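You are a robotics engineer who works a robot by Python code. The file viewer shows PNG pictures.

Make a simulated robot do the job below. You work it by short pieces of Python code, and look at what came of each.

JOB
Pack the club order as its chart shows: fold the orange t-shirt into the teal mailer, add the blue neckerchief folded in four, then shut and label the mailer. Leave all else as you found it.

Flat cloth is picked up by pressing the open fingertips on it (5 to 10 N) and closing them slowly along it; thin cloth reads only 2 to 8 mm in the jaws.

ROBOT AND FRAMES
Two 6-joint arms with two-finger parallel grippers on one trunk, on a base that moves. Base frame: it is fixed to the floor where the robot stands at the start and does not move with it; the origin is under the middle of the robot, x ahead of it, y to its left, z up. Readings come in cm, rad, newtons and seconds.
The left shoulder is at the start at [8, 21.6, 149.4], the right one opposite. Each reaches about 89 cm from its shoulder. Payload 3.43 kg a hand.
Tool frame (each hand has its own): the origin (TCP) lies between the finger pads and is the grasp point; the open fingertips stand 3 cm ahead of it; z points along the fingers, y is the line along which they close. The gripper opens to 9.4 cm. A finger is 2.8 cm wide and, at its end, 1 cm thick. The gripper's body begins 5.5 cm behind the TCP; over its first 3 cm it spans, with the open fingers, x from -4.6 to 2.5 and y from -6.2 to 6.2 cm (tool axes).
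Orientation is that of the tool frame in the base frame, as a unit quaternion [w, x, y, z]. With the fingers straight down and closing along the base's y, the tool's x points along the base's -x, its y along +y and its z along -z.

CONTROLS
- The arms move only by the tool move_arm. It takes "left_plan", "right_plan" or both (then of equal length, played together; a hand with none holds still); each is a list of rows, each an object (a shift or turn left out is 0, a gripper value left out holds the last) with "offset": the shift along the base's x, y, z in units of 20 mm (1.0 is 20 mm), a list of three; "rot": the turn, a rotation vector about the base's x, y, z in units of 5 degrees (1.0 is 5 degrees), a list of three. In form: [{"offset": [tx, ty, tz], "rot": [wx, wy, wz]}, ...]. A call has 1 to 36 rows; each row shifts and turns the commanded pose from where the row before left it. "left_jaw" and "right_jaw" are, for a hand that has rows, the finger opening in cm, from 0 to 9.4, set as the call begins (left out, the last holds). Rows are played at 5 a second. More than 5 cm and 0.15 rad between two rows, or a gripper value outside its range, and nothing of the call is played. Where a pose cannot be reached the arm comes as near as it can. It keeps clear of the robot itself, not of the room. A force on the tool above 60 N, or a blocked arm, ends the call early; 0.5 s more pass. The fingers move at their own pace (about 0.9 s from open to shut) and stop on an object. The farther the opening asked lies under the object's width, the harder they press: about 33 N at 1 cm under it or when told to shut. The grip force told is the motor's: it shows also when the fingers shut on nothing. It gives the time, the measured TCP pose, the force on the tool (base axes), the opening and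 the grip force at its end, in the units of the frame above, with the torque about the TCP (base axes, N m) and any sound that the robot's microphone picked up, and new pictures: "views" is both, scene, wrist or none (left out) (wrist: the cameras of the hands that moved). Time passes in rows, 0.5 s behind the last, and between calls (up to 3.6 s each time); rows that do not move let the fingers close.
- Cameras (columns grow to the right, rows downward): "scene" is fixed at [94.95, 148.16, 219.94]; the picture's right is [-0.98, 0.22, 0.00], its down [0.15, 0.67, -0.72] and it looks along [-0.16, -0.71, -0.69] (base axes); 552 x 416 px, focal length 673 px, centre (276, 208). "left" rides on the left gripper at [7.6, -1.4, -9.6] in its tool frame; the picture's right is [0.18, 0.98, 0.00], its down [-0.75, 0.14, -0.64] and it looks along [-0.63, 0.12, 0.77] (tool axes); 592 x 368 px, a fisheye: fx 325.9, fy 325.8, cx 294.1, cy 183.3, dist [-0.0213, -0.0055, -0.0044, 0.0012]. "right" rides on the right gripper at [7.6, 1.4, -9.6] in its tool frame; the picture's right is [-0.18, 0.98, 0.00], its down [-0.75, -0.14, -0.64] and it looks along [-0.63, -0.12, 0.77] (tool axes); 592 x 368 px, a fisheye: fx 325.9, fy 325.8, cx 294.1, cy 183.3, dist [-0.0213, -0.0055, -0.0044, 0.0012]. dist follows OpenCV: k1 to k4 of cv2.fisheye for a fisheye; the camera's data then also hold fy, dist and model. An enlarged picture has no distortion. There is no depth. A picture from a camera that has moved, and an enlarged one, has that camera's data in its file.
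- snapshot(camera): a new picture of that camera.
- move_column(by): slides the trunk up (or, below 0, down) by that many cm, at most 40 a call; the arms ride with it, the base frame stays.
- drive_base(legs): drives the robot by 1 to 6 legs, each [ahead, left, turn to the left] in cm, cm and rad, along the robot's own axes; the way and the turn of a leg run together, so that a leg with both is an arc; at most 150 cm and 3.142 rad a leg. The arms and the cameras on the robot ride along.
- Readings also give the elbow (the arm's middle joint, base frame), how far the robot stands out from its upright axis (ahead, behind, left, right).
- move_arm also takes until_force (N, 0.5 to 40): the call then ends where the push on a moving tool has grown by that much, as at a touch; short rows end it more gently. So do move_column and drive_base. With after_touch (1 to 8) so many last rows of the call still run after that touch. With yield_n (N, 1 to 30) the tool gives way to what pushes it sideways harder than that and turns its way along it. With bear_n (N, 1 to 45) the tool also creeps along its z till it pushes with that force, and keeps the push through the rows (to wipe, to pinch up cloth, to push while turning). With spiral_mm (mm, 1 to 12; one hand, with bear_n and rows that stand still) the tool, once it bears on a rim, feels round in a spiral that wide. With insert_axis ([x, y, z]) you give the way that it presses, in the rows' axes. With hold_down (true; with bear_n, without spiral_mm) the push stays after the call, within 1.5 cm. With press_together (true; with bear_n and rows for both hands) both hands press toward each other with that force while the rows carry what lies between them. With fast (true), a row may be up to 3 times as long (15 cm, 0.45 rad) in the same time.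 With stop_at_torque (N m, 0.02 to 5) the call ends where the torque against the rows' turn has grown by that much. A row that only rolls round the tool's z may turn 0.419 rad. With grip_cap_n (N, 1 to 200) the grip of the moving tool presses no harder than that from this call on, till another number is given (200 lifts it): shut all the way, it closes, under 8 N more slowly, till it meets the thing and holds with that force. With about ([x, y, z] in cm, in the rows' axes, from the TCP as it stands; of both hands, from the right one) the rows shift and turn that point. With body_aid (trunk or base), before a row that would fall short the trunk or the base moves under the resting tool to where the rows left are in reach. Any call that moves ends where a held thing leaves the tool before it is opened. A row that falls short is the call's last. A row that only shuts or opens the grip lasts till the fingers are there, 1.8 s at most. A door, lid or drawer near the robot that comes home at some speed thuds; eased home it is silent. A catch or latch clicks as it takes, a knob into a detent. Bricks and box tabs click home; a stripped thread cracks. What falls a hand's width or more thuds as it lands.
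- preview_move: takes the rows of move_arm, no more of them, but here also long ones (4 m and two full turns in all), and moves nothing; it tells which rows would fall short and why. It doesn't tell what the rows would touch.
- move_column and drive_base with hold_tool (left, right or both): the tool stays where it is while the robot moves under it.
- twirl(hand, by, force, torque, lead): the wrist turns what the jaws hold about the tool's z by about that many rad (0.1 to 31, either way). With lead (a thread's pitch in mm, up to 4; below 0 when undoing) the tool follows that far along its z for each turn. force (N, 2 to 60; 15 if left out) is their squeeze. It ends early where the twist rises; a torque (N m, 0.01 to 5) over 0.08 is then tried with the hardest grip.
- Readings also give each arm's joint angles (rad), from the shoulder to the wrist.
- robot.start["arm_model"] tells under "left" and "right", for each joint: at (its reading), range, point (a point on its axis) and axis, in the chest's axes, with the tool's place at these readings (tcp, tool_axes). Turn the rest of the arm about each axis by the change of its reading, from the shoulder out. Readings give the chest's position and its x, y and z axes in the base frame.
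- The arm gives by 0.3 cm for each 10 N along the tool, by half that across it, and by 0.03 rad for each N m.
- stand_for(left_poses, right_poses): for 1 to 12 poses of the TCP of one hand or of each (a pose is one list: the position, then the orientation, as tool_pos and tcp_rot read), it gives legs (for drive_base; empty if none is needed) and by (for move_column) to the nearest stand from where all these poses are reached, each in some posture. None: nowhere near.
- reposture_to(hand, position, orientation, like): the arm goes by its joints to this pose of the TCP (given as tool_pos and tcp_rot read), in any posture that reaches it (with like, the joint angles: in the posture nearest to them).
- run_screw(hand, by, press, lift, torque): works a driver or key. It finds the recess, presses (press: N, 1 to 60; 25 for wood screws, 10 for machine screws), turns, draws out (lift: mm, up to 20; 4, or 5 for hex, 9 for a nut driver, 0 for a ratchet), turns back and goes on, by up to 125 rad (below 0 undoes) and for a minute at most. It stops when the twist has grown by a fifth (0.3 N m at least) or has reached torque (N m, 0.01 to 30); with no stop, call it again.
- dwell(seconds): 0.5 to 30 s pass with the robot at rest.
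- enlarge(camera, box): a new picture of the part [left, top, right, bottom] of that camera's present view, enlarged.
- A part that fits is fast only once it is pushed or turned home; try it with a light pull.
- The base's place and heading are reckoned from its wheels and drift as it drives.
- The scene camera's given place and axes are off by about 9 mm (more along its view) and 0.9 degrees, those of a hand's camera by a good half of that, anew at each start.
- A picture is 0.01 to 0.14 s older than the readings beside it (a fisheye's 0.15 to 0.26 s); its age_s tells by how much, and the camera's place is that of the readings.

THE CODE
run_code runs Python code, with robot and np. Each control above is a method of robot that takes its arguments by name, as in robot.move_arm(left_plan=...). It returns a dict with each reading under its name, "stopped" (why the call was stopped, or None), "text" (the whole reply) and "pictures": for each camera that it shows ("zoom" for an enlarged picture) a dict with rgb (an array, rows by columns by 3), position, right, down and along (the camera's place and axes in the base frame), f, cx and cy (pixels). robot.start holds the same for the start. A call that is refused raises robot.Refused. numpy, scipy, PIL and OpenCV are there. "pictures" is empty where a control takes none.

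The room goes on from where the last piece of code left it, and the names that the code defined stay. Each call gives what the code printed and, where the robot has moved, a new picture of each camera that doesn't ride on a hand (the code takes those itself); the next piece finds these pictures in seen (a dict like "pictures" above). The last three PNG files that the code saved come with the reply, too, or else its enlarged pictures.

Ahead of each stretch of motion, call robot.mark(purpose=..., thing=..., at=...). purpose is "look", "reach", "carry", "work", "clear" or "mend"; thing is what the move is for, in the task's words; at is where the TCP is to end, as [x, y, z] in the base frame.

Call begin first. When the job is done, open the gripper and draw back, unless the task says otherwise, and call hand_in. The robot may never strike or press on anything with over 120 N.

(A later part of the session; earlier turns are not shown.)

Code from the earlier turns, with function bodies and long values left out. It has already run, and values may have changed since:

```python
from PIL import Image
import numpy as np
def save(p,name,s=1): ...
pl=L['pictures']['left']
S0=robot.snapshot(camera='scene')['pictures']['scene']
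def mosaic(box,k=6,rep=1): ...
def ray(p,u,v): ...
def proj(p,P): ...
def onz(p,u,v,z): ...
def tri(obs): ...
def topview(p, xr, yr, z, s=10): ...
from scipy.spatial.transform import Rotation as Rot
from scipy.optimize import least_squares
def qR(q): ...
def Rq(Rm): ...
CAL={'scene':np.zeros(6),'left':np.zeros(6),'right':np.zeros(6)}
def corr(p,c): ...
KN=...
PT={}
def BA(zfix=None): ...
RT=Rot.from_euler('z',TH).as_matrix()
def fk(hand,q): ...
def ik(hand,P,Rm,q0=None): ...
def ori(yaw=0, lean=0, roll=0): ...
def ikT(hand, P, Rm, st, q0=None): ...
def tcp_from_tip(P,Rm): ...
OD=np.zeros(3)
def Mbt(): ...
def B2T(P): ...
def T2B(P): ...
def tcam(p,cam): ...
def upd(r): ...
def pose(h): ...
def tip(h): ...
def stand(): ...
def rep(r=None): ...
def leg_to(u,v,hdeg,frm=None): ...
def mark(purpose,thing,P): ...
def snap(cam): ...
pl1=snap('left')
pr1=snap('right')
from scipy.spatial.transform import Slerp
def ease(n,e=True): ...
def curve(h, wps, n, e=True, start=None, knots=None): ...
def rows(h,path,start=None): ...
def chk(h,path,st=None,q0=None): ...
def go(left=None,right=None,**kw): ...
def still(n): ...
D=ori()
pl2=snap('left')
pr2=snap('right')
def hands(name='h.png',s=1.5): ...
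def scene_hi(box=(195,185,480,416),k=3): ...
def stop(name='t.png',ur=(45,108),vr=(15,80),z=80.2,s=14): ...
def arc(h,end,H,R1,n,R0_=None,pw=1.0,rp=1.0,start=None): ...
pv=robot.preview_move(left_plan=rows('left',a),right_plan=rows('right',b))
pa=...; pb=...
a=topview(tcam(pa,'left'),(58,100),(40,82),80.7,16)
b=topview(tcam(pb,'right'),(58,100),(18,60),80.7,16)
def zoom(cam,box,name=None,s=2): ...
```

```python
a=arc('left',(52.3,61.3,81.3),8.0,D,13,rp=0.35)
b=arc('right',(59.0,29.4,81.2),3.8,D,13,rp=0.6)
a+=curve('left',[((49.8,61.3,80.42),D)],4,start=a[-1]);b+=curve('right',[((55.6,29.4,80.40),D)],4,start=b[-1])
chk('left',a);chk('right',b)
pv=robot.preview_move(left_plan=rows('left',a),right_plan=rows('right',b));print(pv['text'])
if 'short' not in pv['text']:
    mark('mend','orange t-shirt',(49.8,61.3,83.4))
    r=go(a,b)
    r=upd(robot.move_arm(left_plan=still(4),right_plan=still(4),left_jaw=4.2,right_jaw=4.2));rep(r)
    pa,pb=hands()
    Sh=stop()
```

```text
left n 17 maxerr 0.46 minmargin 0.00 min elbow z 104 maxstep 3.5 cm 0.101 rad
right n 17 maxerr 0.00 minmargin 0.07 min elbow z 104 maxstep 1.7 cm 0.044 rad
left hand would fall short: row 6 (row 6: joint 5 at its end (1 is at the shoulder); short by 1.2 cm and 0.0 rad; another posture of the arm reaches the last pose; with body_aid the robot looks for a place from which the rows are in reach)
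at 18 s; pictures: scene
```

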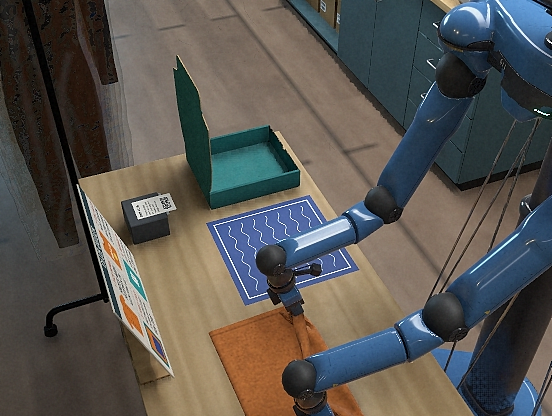

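```python
def safe(left=None,right=None,**kw):
    k={}
    if left is not None:k['left_plan']=rows('left',left)
    if right is not None:k['right_plan']=rows('right',right)
    pv=robot.preview_move(**k)
    if 'every row is in reach' not in pv['text']:
        raise RuntimeError(pv['text'])
    return go(left,right,**kw)
a=arc('left',(52.3,61.3,81.3),7.0,D,13,rp=0.27)
b=arc('right',(59.0,29.4,81.2),3.8,D,13,rp=0.6)
a+=curve('left',[((49.8,61.3,80.42),D)],4,start=a[-1]);b+=curve('right',[((55.6,29.4,80.40),D)],4,start=b[-1])
chk('left',a)
mark('mend','orange t-shirt',(49.8,61.3,83.4))
r=safe(a,b)
r=upd(robot.move_arm(left_plan=still(4),right_plan=still(4),left_jaw=4.2,right_jaw=4.2));rep(r)
pa,pb=hands()
Sh=stop()
```

```text
left n 17 maxerr 0.00 minmargin 0.02 min elbow z 104 maxstep 3.5 cm 0.131 rad
stopped: None | t 22.3 | sound []
left tip [49.66 61.3  80.45] z [-0. -0. -1.] y [ 0.  1. -0.] F [ 1.  -0.7  1. ] w 0.37 gf 27.4
right tip [55.61 29.37 80.44] z [-0. -0. -1.] y [-0.  1. -0.] F [-0.7  0.7  1.3] w 0.34 gf 23.6
stand [ 21.75  44.83  -0.19 139.94]
stopped: None | t 24.3 | sound []
left tip [49.68 61.3  80.42] z [-0. -0. -1.] y [ 0.  1. -0.] F [ 0.6 -0.   0.8] w 4.16 gf 0.0
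right tip [55.56 29.35 80.38] z [-0. -0. -1.] y [-0.  1. -0.] F [-1.4  0.1  1. ] w 4.22 gf 0.0
stand [ 21.75  44.83  -0.19 139.94]
at 24 s; pictures: scene, h.png, t.png
```

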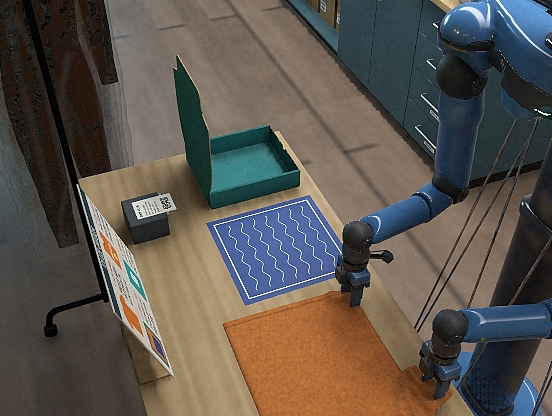

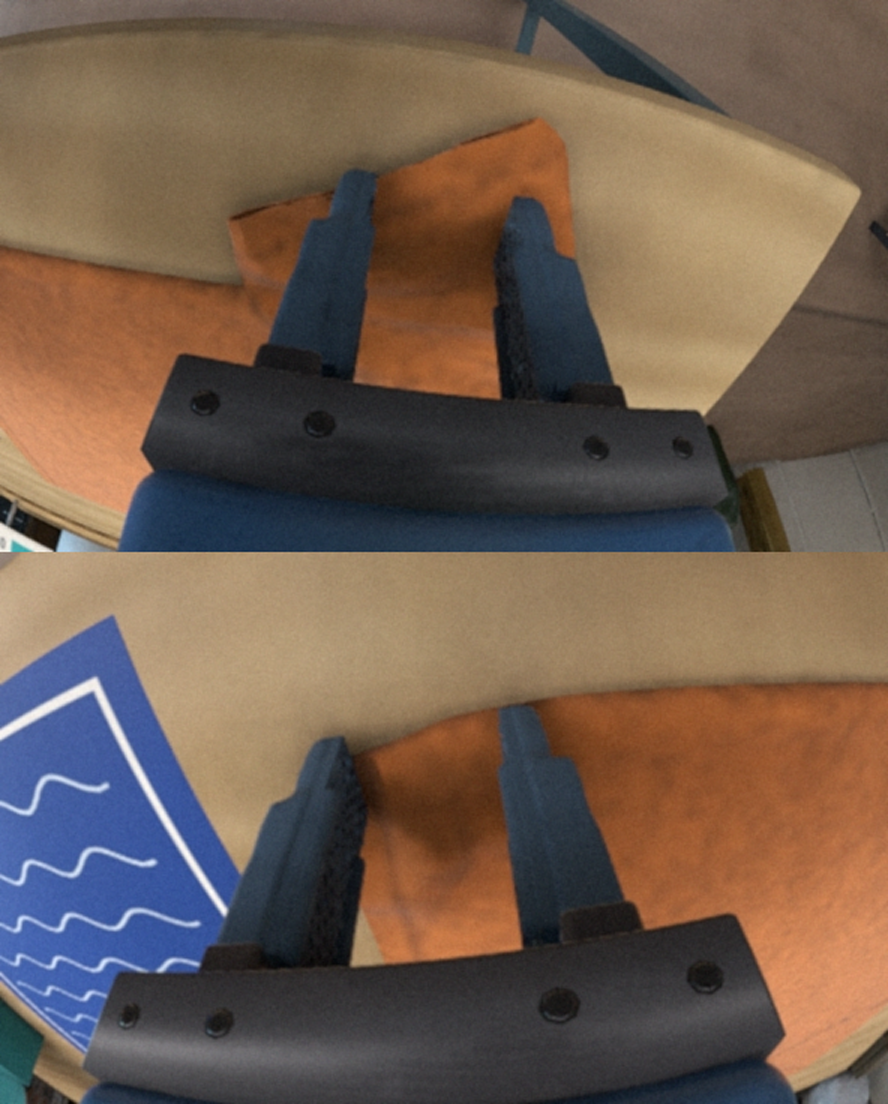

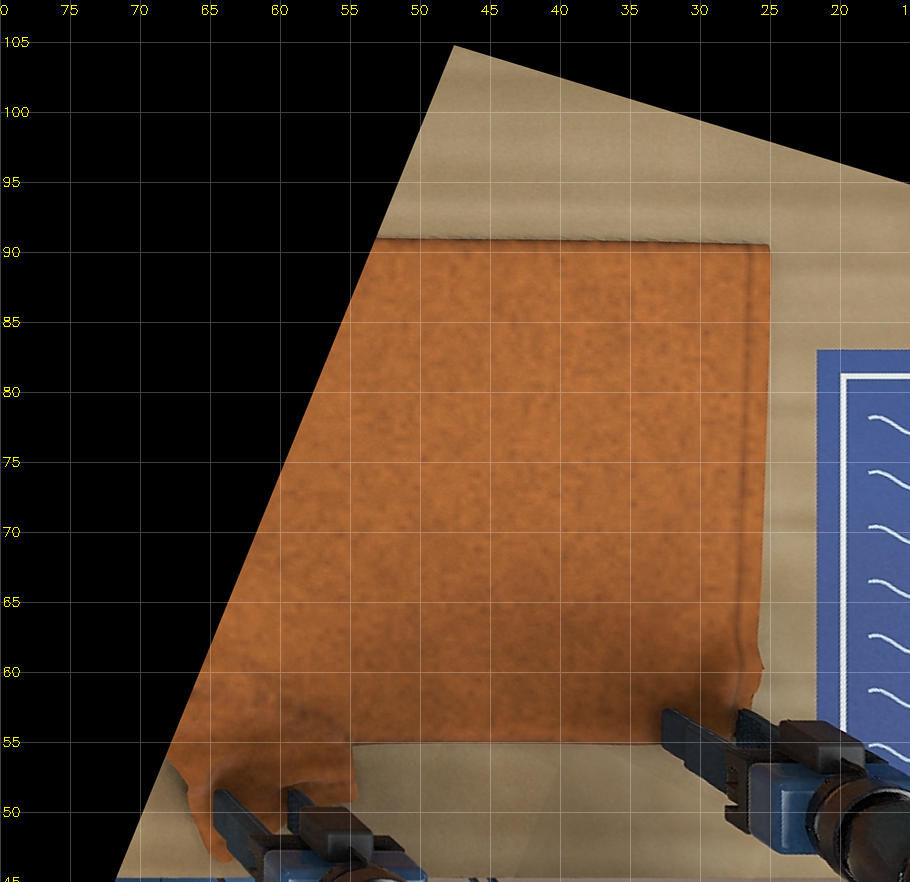

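```python
a=curve('left',[((49.7,61.2,82.3),ori(-8)),((49.9,60.2,83.0),ori(-62))],11,knots=[0.2,1]);b=curve('right',[((55.6,29.3,82.3),ori(12)),((56.2,28.6,83.0),ori(90))],14,knots=[0.17,1])
a=a+[a[-1]]*3
chk('left',a);chk('right',b)
mark('reach','orange t-shirt',(50,60,83.3))
b=curve('right',[((55.6,29.3,82.3),ori(12)),((56.2,28.6,83.0),ori(90))],14,knots=[0.17,1])
a=curve('left',[((49.7,61.2,82.3),ori(-8)),((49.9,60.2,83.0),ori(-62))],14,knots=[0.17,1])
print(max(np.linalg.norm(x['rot'])*5 for x in rows('right',b)))
r=safe(a,b,left_jaw=3.0,right_jaw=3.0)
pa,pb=hands()
def tv2(pa,pb,ur,vra,vrb,z=80.25,s=14,name='t2.png'):
    a=topview(tcam(pa,'left'),ur,vra,z,s);b=topview(tcam(pb,'right'),ur,vrb,z,s)
    Image.fromarray(np.hstack([a,b])).save(name)
tv2(pa,pb,(40,95),(35,80),(18,65))
```

```text
left n 14 maxerr 0.00 minmargin 0.28 min elbow z 105 maxstep 0.8 cm 0.142 rad
right n 14 maxerr 0.00 minmargin 0.24 min elbow z 104 maxstep 0.7 cm 0.154 rad
8.849625908883358
stopped: None | t 27.6 | sound []
left tip [49.89 60.18 82.96] z [ 0.01 -0.01 -1.  ] y [0.88 0.47 0.  ] F [ 0.1  0.8 -0.9] w 2.98 gf 0.0
right tip [56.19 28.62 82.97] z [-0.  0. -1.] y [-1.  0.  0.] F [-1.7  2.   0.4] w 3.01 gf 0.1
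stand [ 21.75  44.83  -0.19 139.94]
at 28 s; pictures: scene, h.png, t2.png
```

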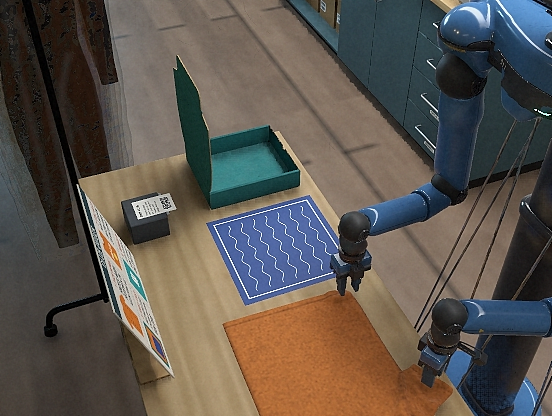

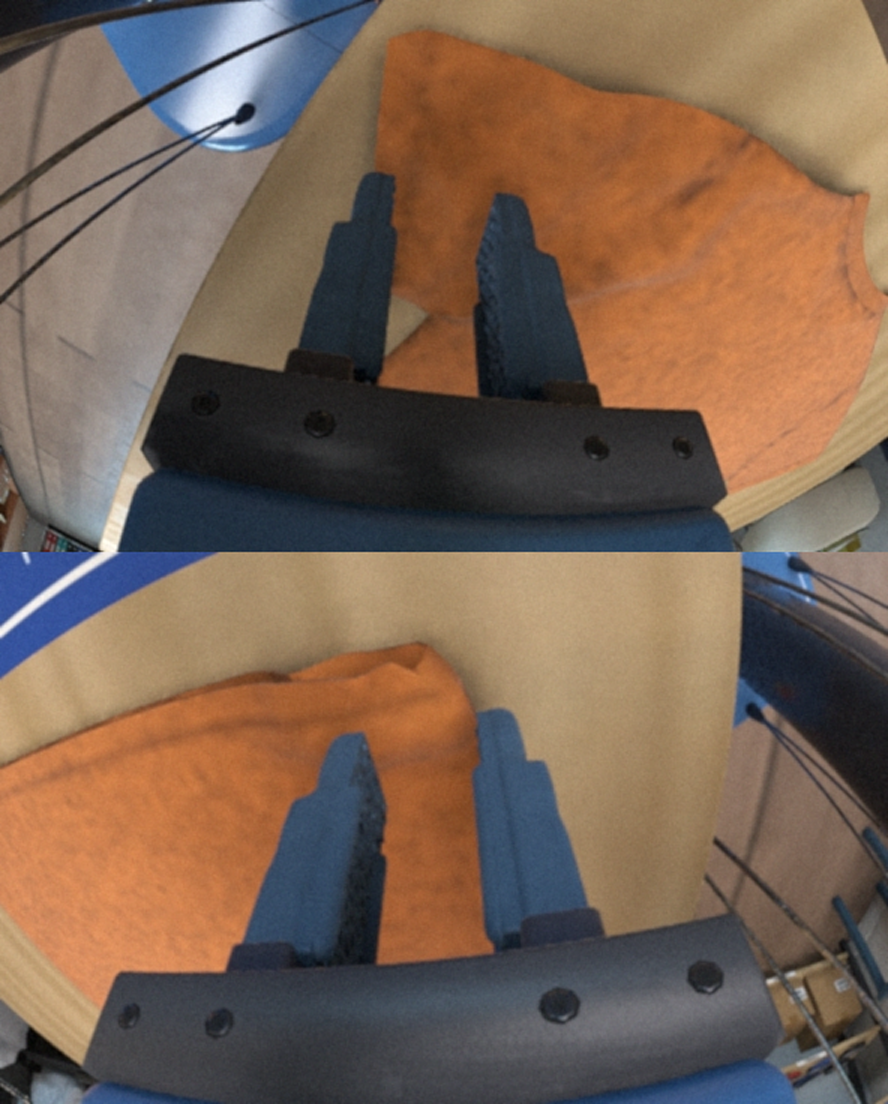

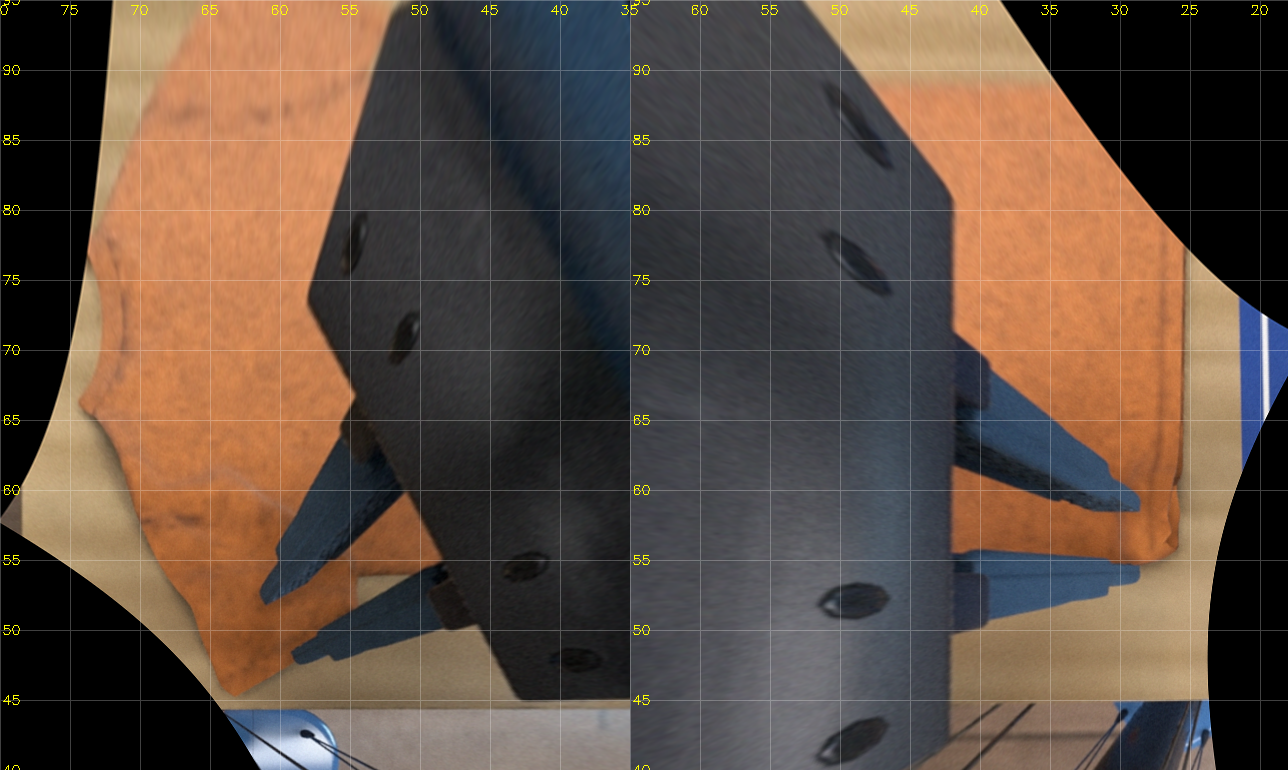

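```python
for k in PT: PT[k]['obs']=[o if len(o)==5 else o+(0,) for o in PT[k]['obs']]
def add(k,cam,p,u,v,ep,h='keep'):
    if k not in PT:PT[k]=dict(h=h,obs=[])
    PT[k]['obs'].append((cam,p,u,v,ep))
add('n_far_r','right',pr1,255,159.5,1);add('n_far_l','right',pr1,542,120.5,1);add('boxBLbot','right',pr1,200.5,143,1);add('hem_far','right',pr1,547,191,1)
add('w_far_r','right',pr1,266.5,143,1,0.05);add('w_far_r','scene',S0,195+76/4,185+162/4,0);add('w_far_r','left',pl,224/3,570/3,0)
add('w_far_l','right',pr1,533,108.5,1,0.05);add('w_far_l','scene',S0,195+217/4,185+454/4,0);add('w_far_l','left',pl,713/3,579/3,0)
add('col_far','left',pl1,236,93,1,0.3);add('col_far','left',pl,1629/3,607/3,0)
add('sl_up','left',pl2,346,48.5,1);add('sl_lo','left',pl2,168.5,119,1);add('armpit','left',pl2,189.5,165,1)
add('hem_near','right',pr2,222.5,89.5,1);add('n_far_r','right',pr2,51.5,303.5,1)
add('w_near_l','right',pr2,79,1,1,0.05);add('w_near_l','scene',S0,195+623/4,185+329/4,0)
add('n_near_l','scene',S0,195+658/4,185+340/4,0,0.05);add('n_near_l','right',pb,0,0,1);PT['n_near_l']['obs'].pop();del PT['n_near_l']
EP={1:np.zeros(3)}
def epcam(p,e):
    # e: planar correction in the table frame -> apply to a base-frame camera
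    M=RT@Rot.from_euler('z',e[2]).as_matrix()@RT.T;q=dict(p)
    q['position']=M@p['position']+RT@np.array([e[0],e[1],0])
    for k in('right','down','along'):q[k]=M@p[k]
    return q
LINES=[] # (cam,pic,u,v,ep,name) points on table edges
for u,v in [(100,30),(300,18),(520,35)]:pass
def BA2(verbose=True):
    keys=list(PT);eps=list(EP)
    def cam(o,C,E): 
        q=corr(o[1],C[o[0]]);return q if o[4]==0 or o[0]=='scene' else epcam(q,E[o[4]])
    x0=np.r_[CAL['scene'],CAL['left'],CAL['right'],1.33,np.concatenate([EP[e] for e in eps]),np.concatenate([tri([(cam(o,CAL,EP),o[2],o[3]) for o in PT[k]['obs']])[0] for k in keys])]
    n0=19+3*len(eps)
    def res(x):
        C={'scene':x[:6],'left':x[6:12],'right':x[12:18]};w=x[18];E={e:x[19+3*i:22+3*i] for i,e in enumerate(eps)}
        r=list(x[:3]/0.012)+list(x[3:6]/0.7)+list(x[6:9]/0.007)+list(x[9:12]/0.35)+list(x[12:15]/0.007)+list(x[15:18]/0.35)+[(w-1.3)/0.1]
        for e in eps:r+=list(E[e]/[1,1,0.01])
        for c,p,u,v,f in KN:
            s=0.7*p['f']/673 if c=='scene' else 1.5
            r+=list((proj(corr(p,C[c]),f(w))-[u,v])/s)
        for i,k in enumerate(keys):
            P=x[n0+3*i:n0+3+3*i]
            if PT[k]['h'] is not None:r.append((P[2]-80-PT[k]['h'])/0.08)
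            for o in PT[k]['obs']:
                s=0.5*o[1]['f']/673 if o[0]=='scene' else 0.8
                r+=list((proj(cam(o,C,E),P)-[o[2],o[3]])/s)
        return np.array(r)
    s=least_squares(res,x0,loss='soft_l1',max_nfev=40);x=s.x
    CAL['scene'],CAL['left'],CAL['right']=x[:6],x[6:12],x[12:18]
    for i,e in enumerate(eps):EP[e]=x[19+3*i:22+3*i]
    print('cost',s.cost,'max res',np.abs(res(x)).max());print({k:v.round(3) for k,v in CAL.items()},EP)
    for i,k in enumerate(keys):
        PT[k]['X']=x[n0+3*i:n0+3+3*i]@RT
        if verbose:print(k,PT[k]['X'].round(2))
BA2();OD[:]=EP[1]
tv2(pa,pb,(40,95),(35,80),(18,65));Sh=stop();rep()
```

```text
cost 18.370985299249387 max res 2.5132215638719746
{'scene': array([ 0.016, -0.006, -0.006,  0.661, -0.327,  0.719]), 'left': array([-0.004, -0.   , -0.003, -0.016, -0.417, -0.88 ]), 'right': array([ 0.003,  0.001, -0.003,  0.363, -0.263,  0.806])} {1: array([ 0.13288575,  0.58392139, -0.00595214])}
n_near_r [ 49.01 -12.31  80.05]
n_far_r [ 82.78 -12.4   80.05]
n_far_l [82.73 21.37 80.04]
hem_near [58.65 26.35 80.29]
hem_far [94.87 26.45 80.26]
armpit [58.42 55.49 80.29]
sl_lo [54.89 54.07 80.31]
sl_up [48.73 63.95 80.3 ]
boxFRtop [ 50.27 -43.56  86.44]
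tabc [ 44.93 -47.68  79.97]
boxBLbot [ 79.65 -17.41  80.04]
boxBLtop [ 79.47 -17.54  86.72]
labFL [ 90.8  -13.72  87.44]
labFR [ 90.97 -20.76  87.69]
w_far_r [ 81.04 -10.7   80.05]
w_far_l [80.96 19.5  80.03]
col_far [82.74 76.26 80.29]
w_near_l [50.82 19.62 80.06]
left tip [50.38 60.47 82.96] z [ 0.01 -0.01 -1.  ] y [0.88 0.47 0.  ] F [ 0.1  0.8 -0.9] w 2.98 gf 0.0
right tip [56.49 28.87 82.97] z [-0.  0. -1.] y [-1.    0.01  0.  ] F [-1.7  2.   0.4] w 3.01 gf 0.1
stand [ 22.15  45.28  -0.53 139.94]
at 28 s; pictures: t2.png, t.png
```

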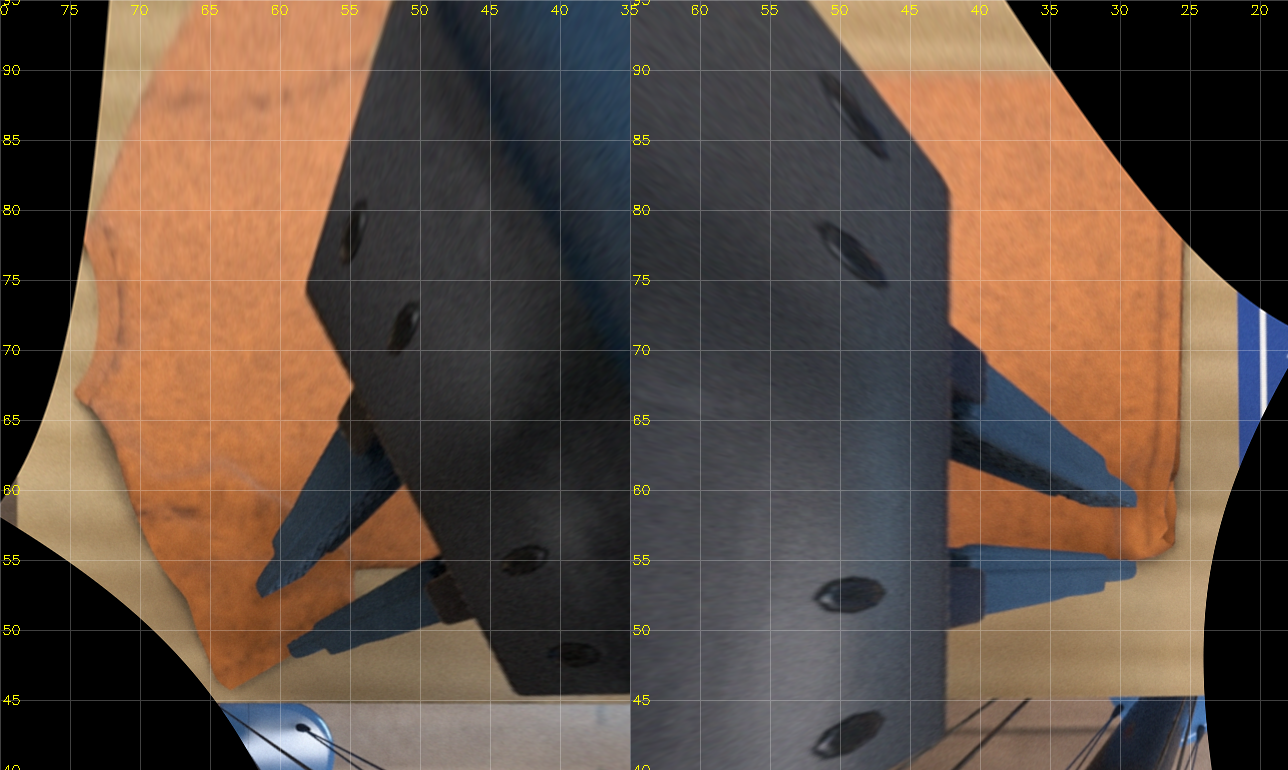

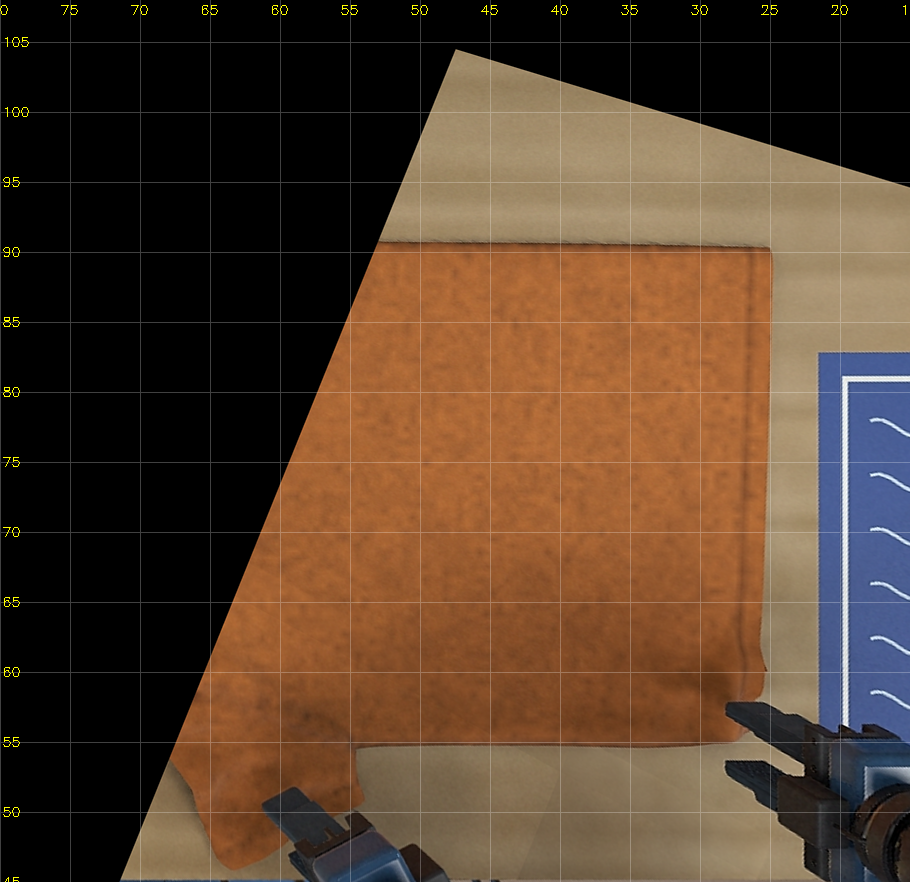

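```python
def pinch(hs,n1=3,n2=6,F=7,cap=25):
    k={h+'_plan':still(n1) for h in hs}
    r=upd(robot.move_arm(bear_n=F,**k));rep(r)
    k={h+'_plan':still(n2) for h in hs};k.update({h+'_jaw':0 for h in hs})
    r=upd(robot.move_arm(bear_n=F,grip_cap_n=cap,**k));rep(r);return r
a=curve('left',[((49.6,61.0,81.3),ori(-62)),((49.55,61.0,80.15),ori(-62))],5);b=curve('right',[((56.9,29.2,81.3),ori(90)),((56.9,29.2,80.15),ori(90))],5)
r=safe(a,b)
pinch(['left','right'])
pa,pb=hands();tv2(pa,pb,(40,95),(35,80),(18,65));Sh=stop()
```

```text
stopped: None | t 29.0 | sound []
left tip [49.57 61.03 80.28] z [-0. -0. -1.] y [ 0.88  0.47 -0.  ] F [-0.1  0.5  3.7] w 2.98 gf 0.1
right tip [56.92 29.17 80.27] z [-0.  0. -1.] y [-1. -0.  0.] F [-0.2  0.2  1. ] w 3.01 gf 0.1
stand [ 22.15  45.28  -0.53 139.96]
stopped: None | t 29.7 | sound []
left tip [49.56 61.03 80.26] z [-0. -0. -1.] y [ 0.88  0.47 -0.  ] F [0.2 0.5 6.2] w 2.96 gf 0.1
right tip [56.93 29.17 80.21] z [ 0.  0. -1.] y [-1. -0. -0.] F [-0.3 -0.2  7.3] w 3.01 gf 0.1
stand [ 22.15  45.28  -0.53 139.96]
stopped: None | t 32.3 | sound []
left tip [49.57 60.99 80.25] z [ 0.  0. -1.] y [0.88 0.47 0.  ] F [-1.1  1.5  9.4] w 0.3 gf 33.5
right tip [56.94 29.2  80.23] z [ 0. -0. -1.] y [-1. -0. -0.] F [-1.1 -0.2  5.3] w 0.35 gf 30.5
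stand [ 22.15  45.28  -0.53 139.94]
at 32 s; pictures: scene, h.png, t2.png, t.png
```

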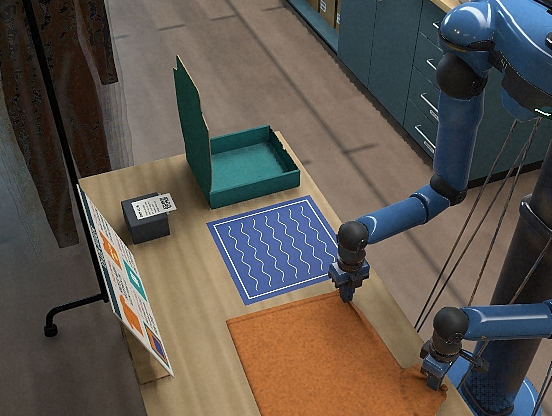

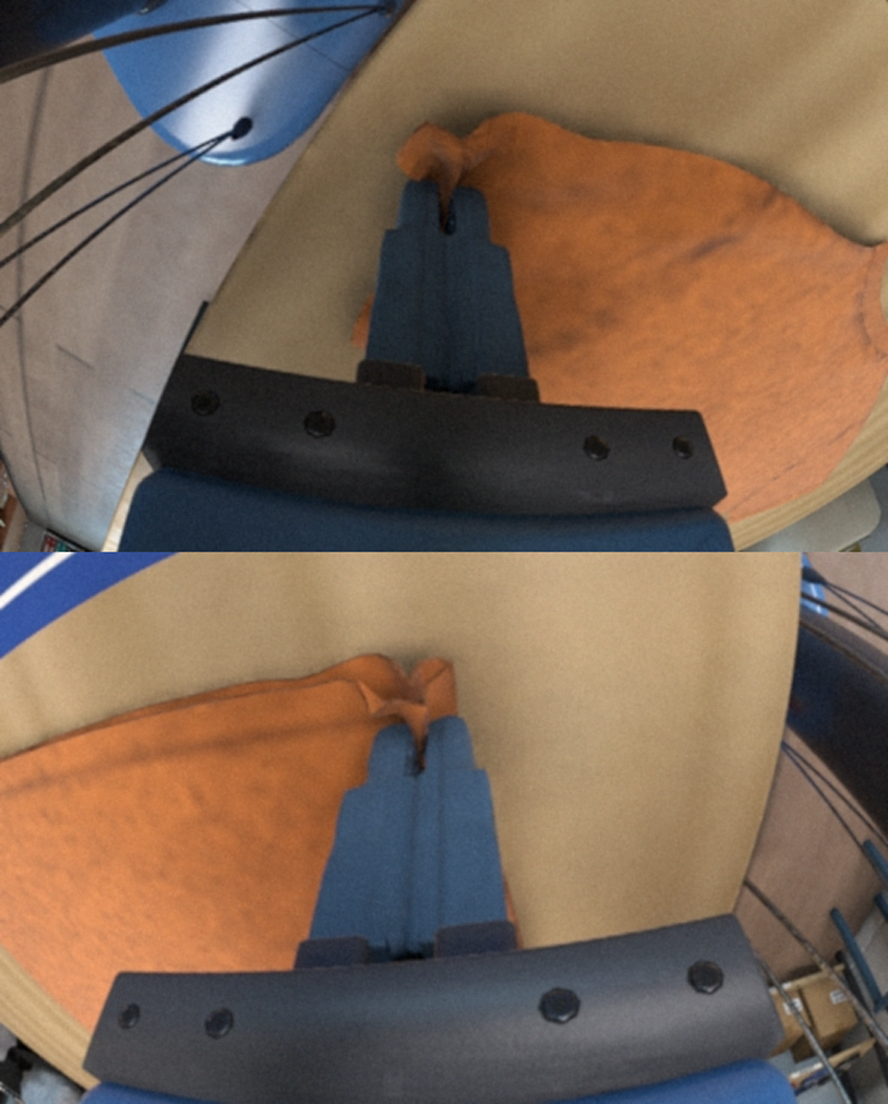

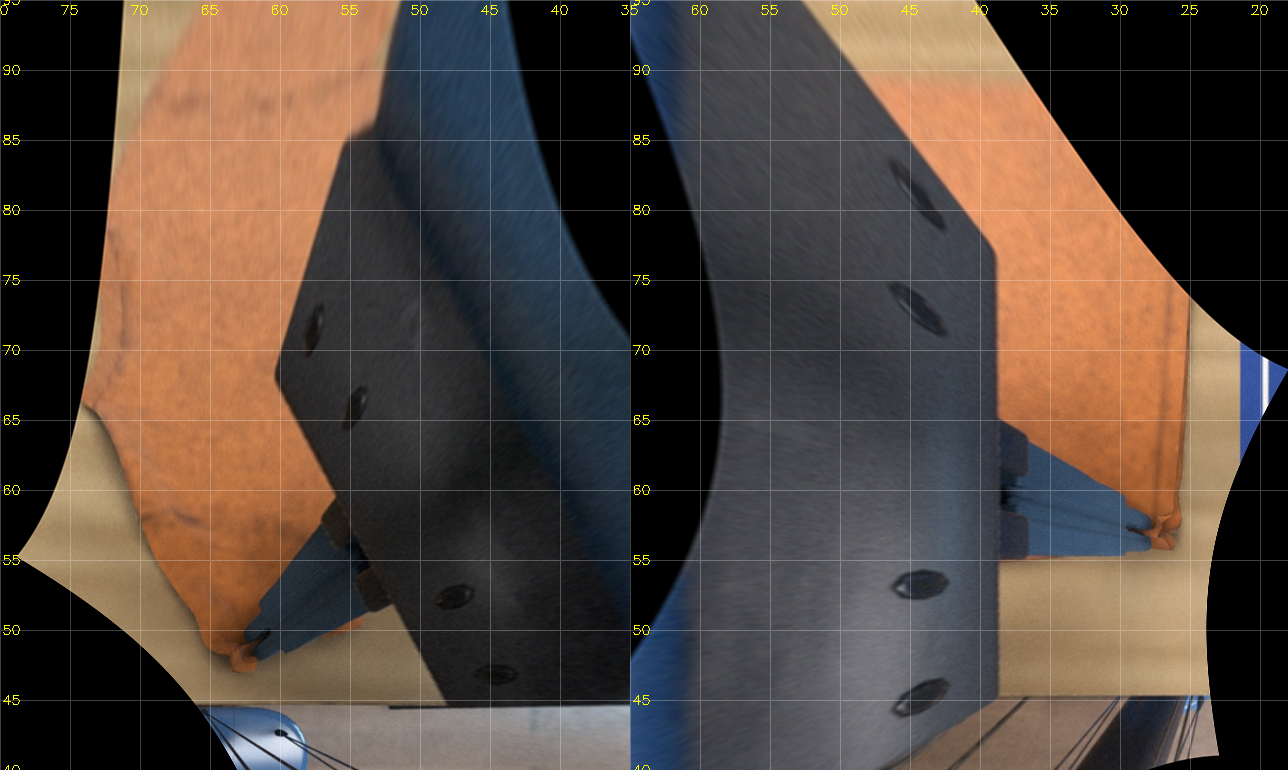

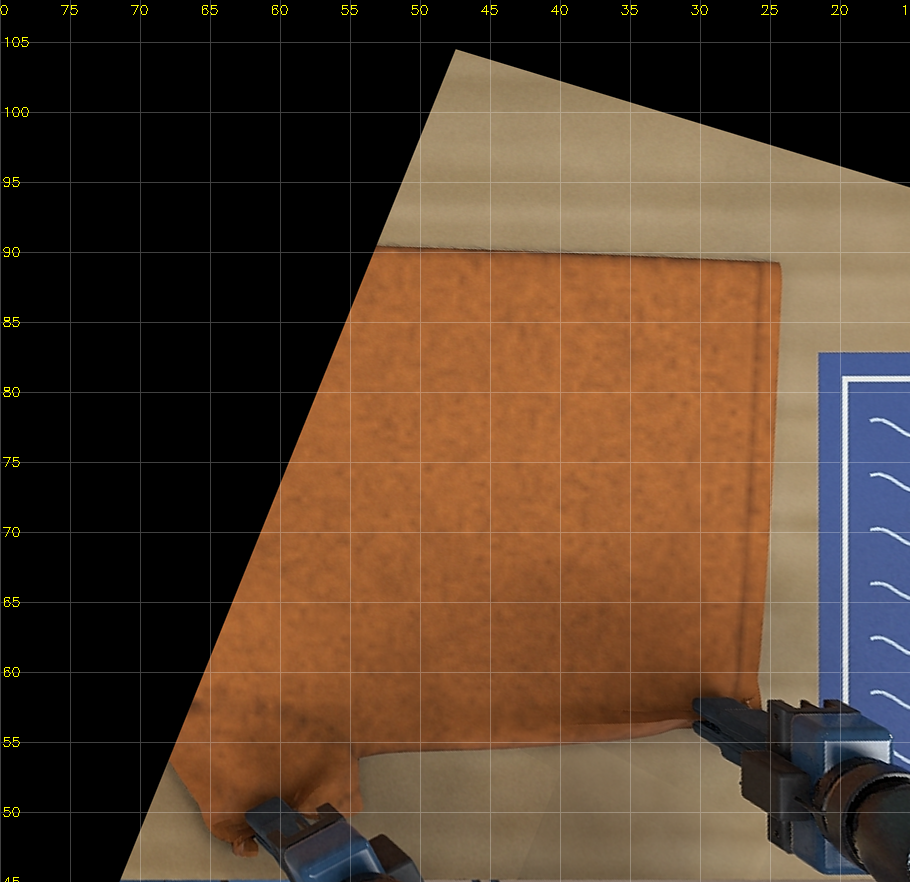

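```python
def tilt(Rm,du=0,dv=0):
    # lean the hand (wrist) toward +u by du degrees and toward +v by dv degrees
    return Rot.from_rotvec(np.radians([-dv,du,0])).as_matrix()@Rm
def arc2(h,end,H,yaw0,yaw1,du,dv,n,rp=2.5,start=None,pw=1.0,du0=0,dv0=0):
    P0=tip(h) if start is None else np.array(start,float);end=np.array(end,float);out=[]
    for t in np.clip(ease(n),0,1):
        s=(1-np.cos(np.pi*t))/2*0.6+0.4*t
        P=P0+(end-P0)*s;P[2]+=H*max(np.sin(np.pi*t),0)**pw
        out.append((P,tilt(ori(yaw0+(yaw1-yaw0)*t),du0+(du-du0)*t**rp,dv0+(dv-dv0)*t**rp)))
    return out
a=arc2('left',(74.5,60.0,82.0),8.3,-62,-120,18,0,16,rp=4);b=arc2('right',(64.7,28.9,81.8),2.9,90,90,18,0,16,rp=2)
chk('left',a);chk('right',b)
mark('work','orange t-shirt',(75.4,60,85))
r=safe(a,b)
pa,pb=hands();tv2(pa,pb,(50,95),(35,80),(18,65),80.6);Sh=stop()
```

```text
left n 16 maxerr 0.00 minmargin 0.00 min elbow z 104 maxstep 2.8 cm 0.085 rad
right n 16 maxerr 0.00 minmargin 0.04 min elbow z 104 maxstep 1.0 cm 0.035 rad
stopped: None | t 36.0 | sound []
left tip [74.6  60.05 81.66] z [-0.31  0.   -0.95] y [ 0.82 -0.5  -0.26] F [-0.2  0.6  1.3] w 0.3 gf 33.2
right tip [64.72 28.87 81.5 ] z [-0.31  0.   -0.95] y [-0.95 -0.    0.31] F [-2.   0.8  1.9] w 0.35 gf 31.3
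stand [ 22.15  45.28  -0.53 139.94]
at 36 s; pictures: scene, h.png, t2.png, t.png
```

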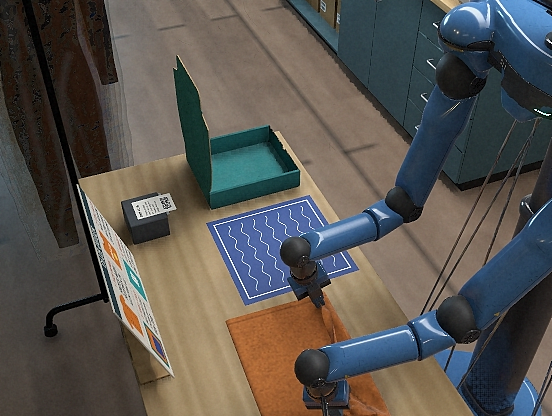

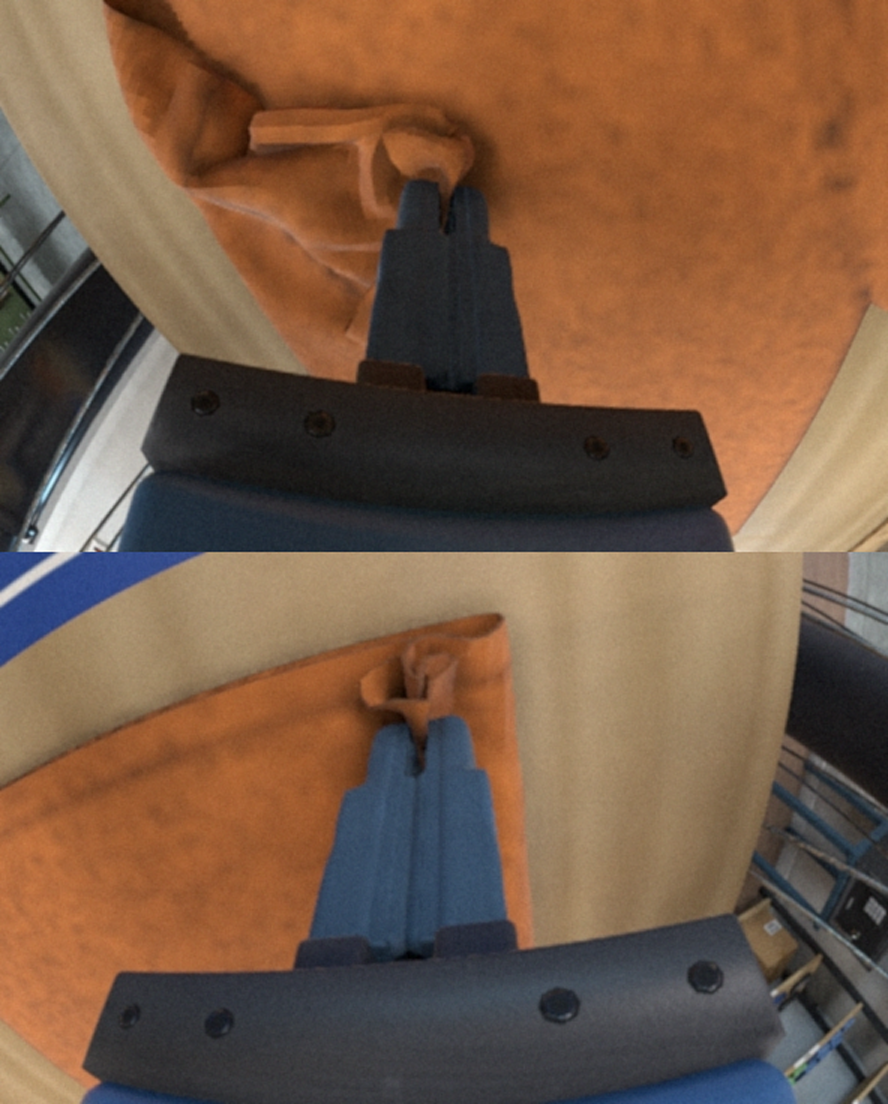

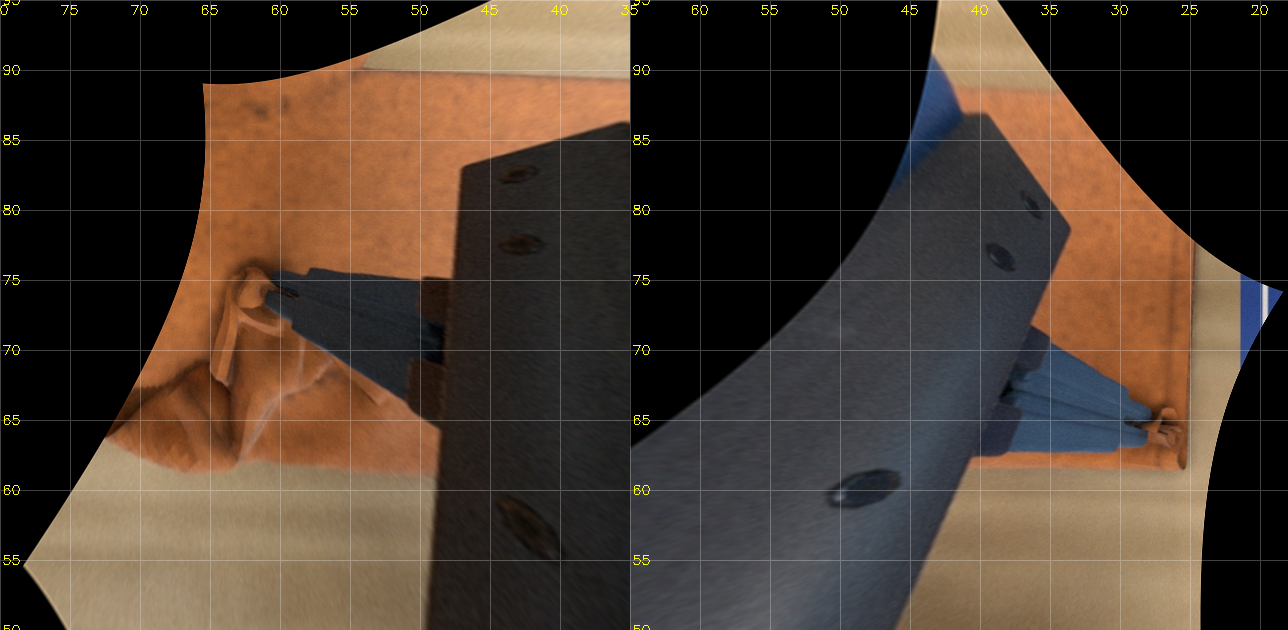

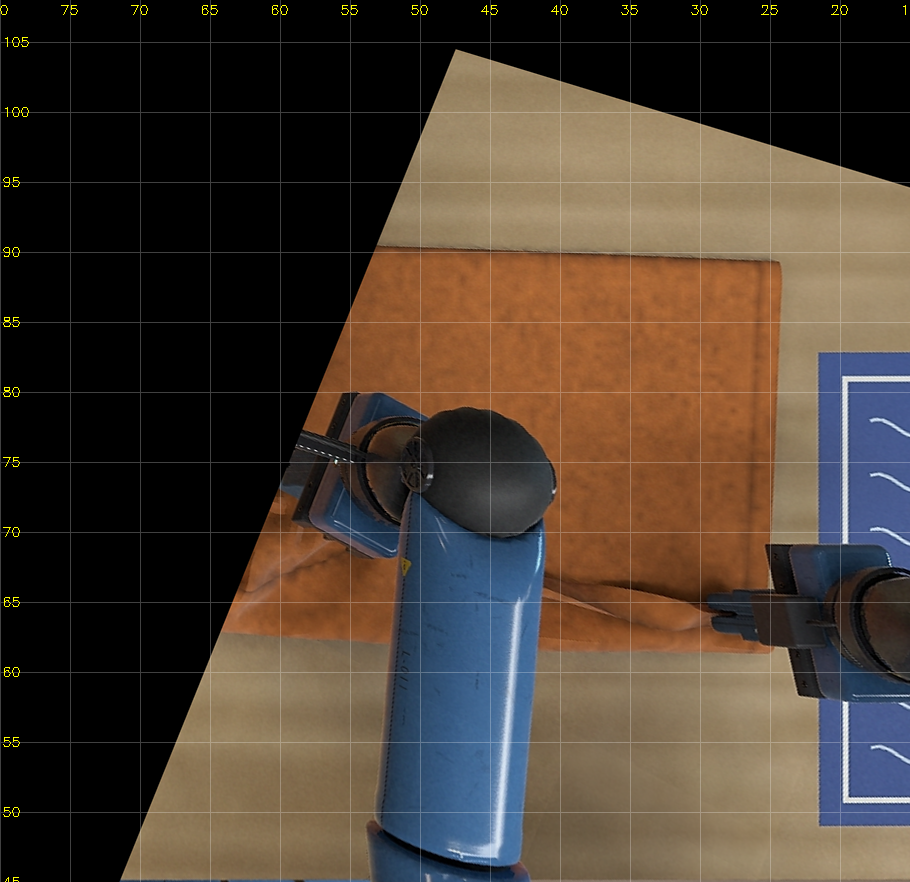

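```python
a=curve('left',[((76.6,58.9,81.9),tilt(ori(-120),8))],5);b=curve('right',[((66.6,28.8,81.6),tilt(ori(90),8))],5)
mark('clear','orange t-shirt',(77,59,85))
r=safe(a,b,left_jaw=4.0,right_jaw=4.0)
pa,pb=hands();Image.fromarray(mosaic([270,280,400,416],6)).save('m.png')
```

```text
stopped: None | t 37.5 | sound []
left tip [76.51 58.87 81.96] z [-0.15  0.01 -0.99] y [ 0.85 -0.5  -0.13] F [-0.8  1.8 -0.5] w 4.0 gf 0.0
right tip [66.53 28.77 81.63] z [-0.14 -0.   -0.99] y [-0.99  0.    0.14] F [-1.6  1.   1.4] w 3.97 gf 0.1
stand [ 22.15  45.28  -0.53 139.94]
at 39 s; pictures: scene, h.png, m.png
```

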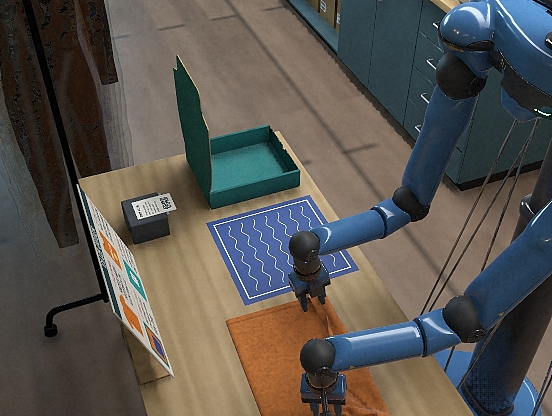

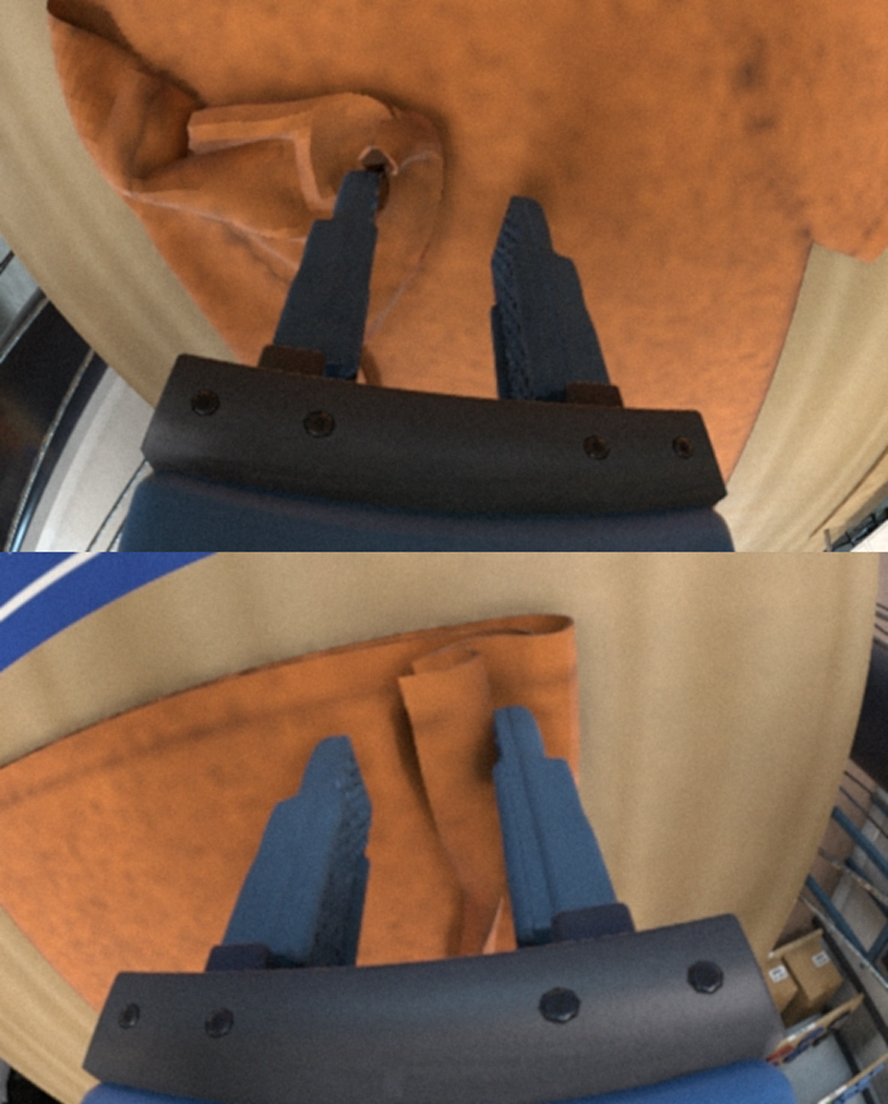

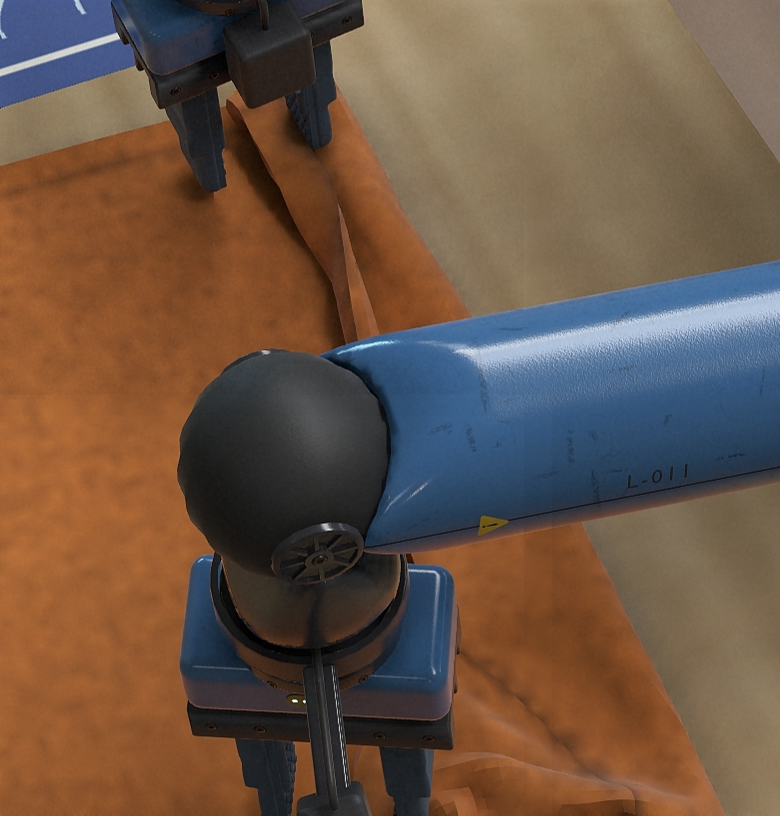

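```python
a=curve('left',[((77.2,58.8,81.25),ori(-115)),((82.5,57.8,81.0),ori(-110)),((84,57.8,84.0),ori(-105))],11,knots=[0.2,0.75,1]);b=curve('right',[((66.9,28.7,81.1),ori(90)),((72.5,28.5,80.95),ori(90)),((74.5,28.5,84),ori(90))],11,knots=[0.2,0.75,1])
chk('left',a);chk('right',b)
mark('work','orange t-shirt',(84,58,87))
r=safe(a,b)
pa,pb=hands();tv2(pa,pb,(50,105),(35,80),(18,65),80.6);Sh=stop()
```

```text
left n 11 maxerr 0.00 minmargin 0.30 min elbow z 107 maxstep 1.4 cm 0.071 rad
right n 11 maxerr 0.00 minmargin 0.20 min elbow z 104 maxstep 1.5 cm 0.056 rad
stopped: None | t 41.4 | sound []
left tip [83.98 57.82 83.95] z [ 0.  0. -1.] y [ 0.97 -0.26  0.  ] F [-0.7 -0.5 -1.6] w 4.0 gf 0.0
right tip [74.48 28.54 83.99] z [ 0.    0.01 -1.  ] y [-1.  0. -0.] F [-1.1  0.6 -0.8] w 3.97 gf 0.1
stand [ 22.15  45.28  -0.53 139.94]
at 42 s; pictures: scene, h.png, t2.png, t.png
```

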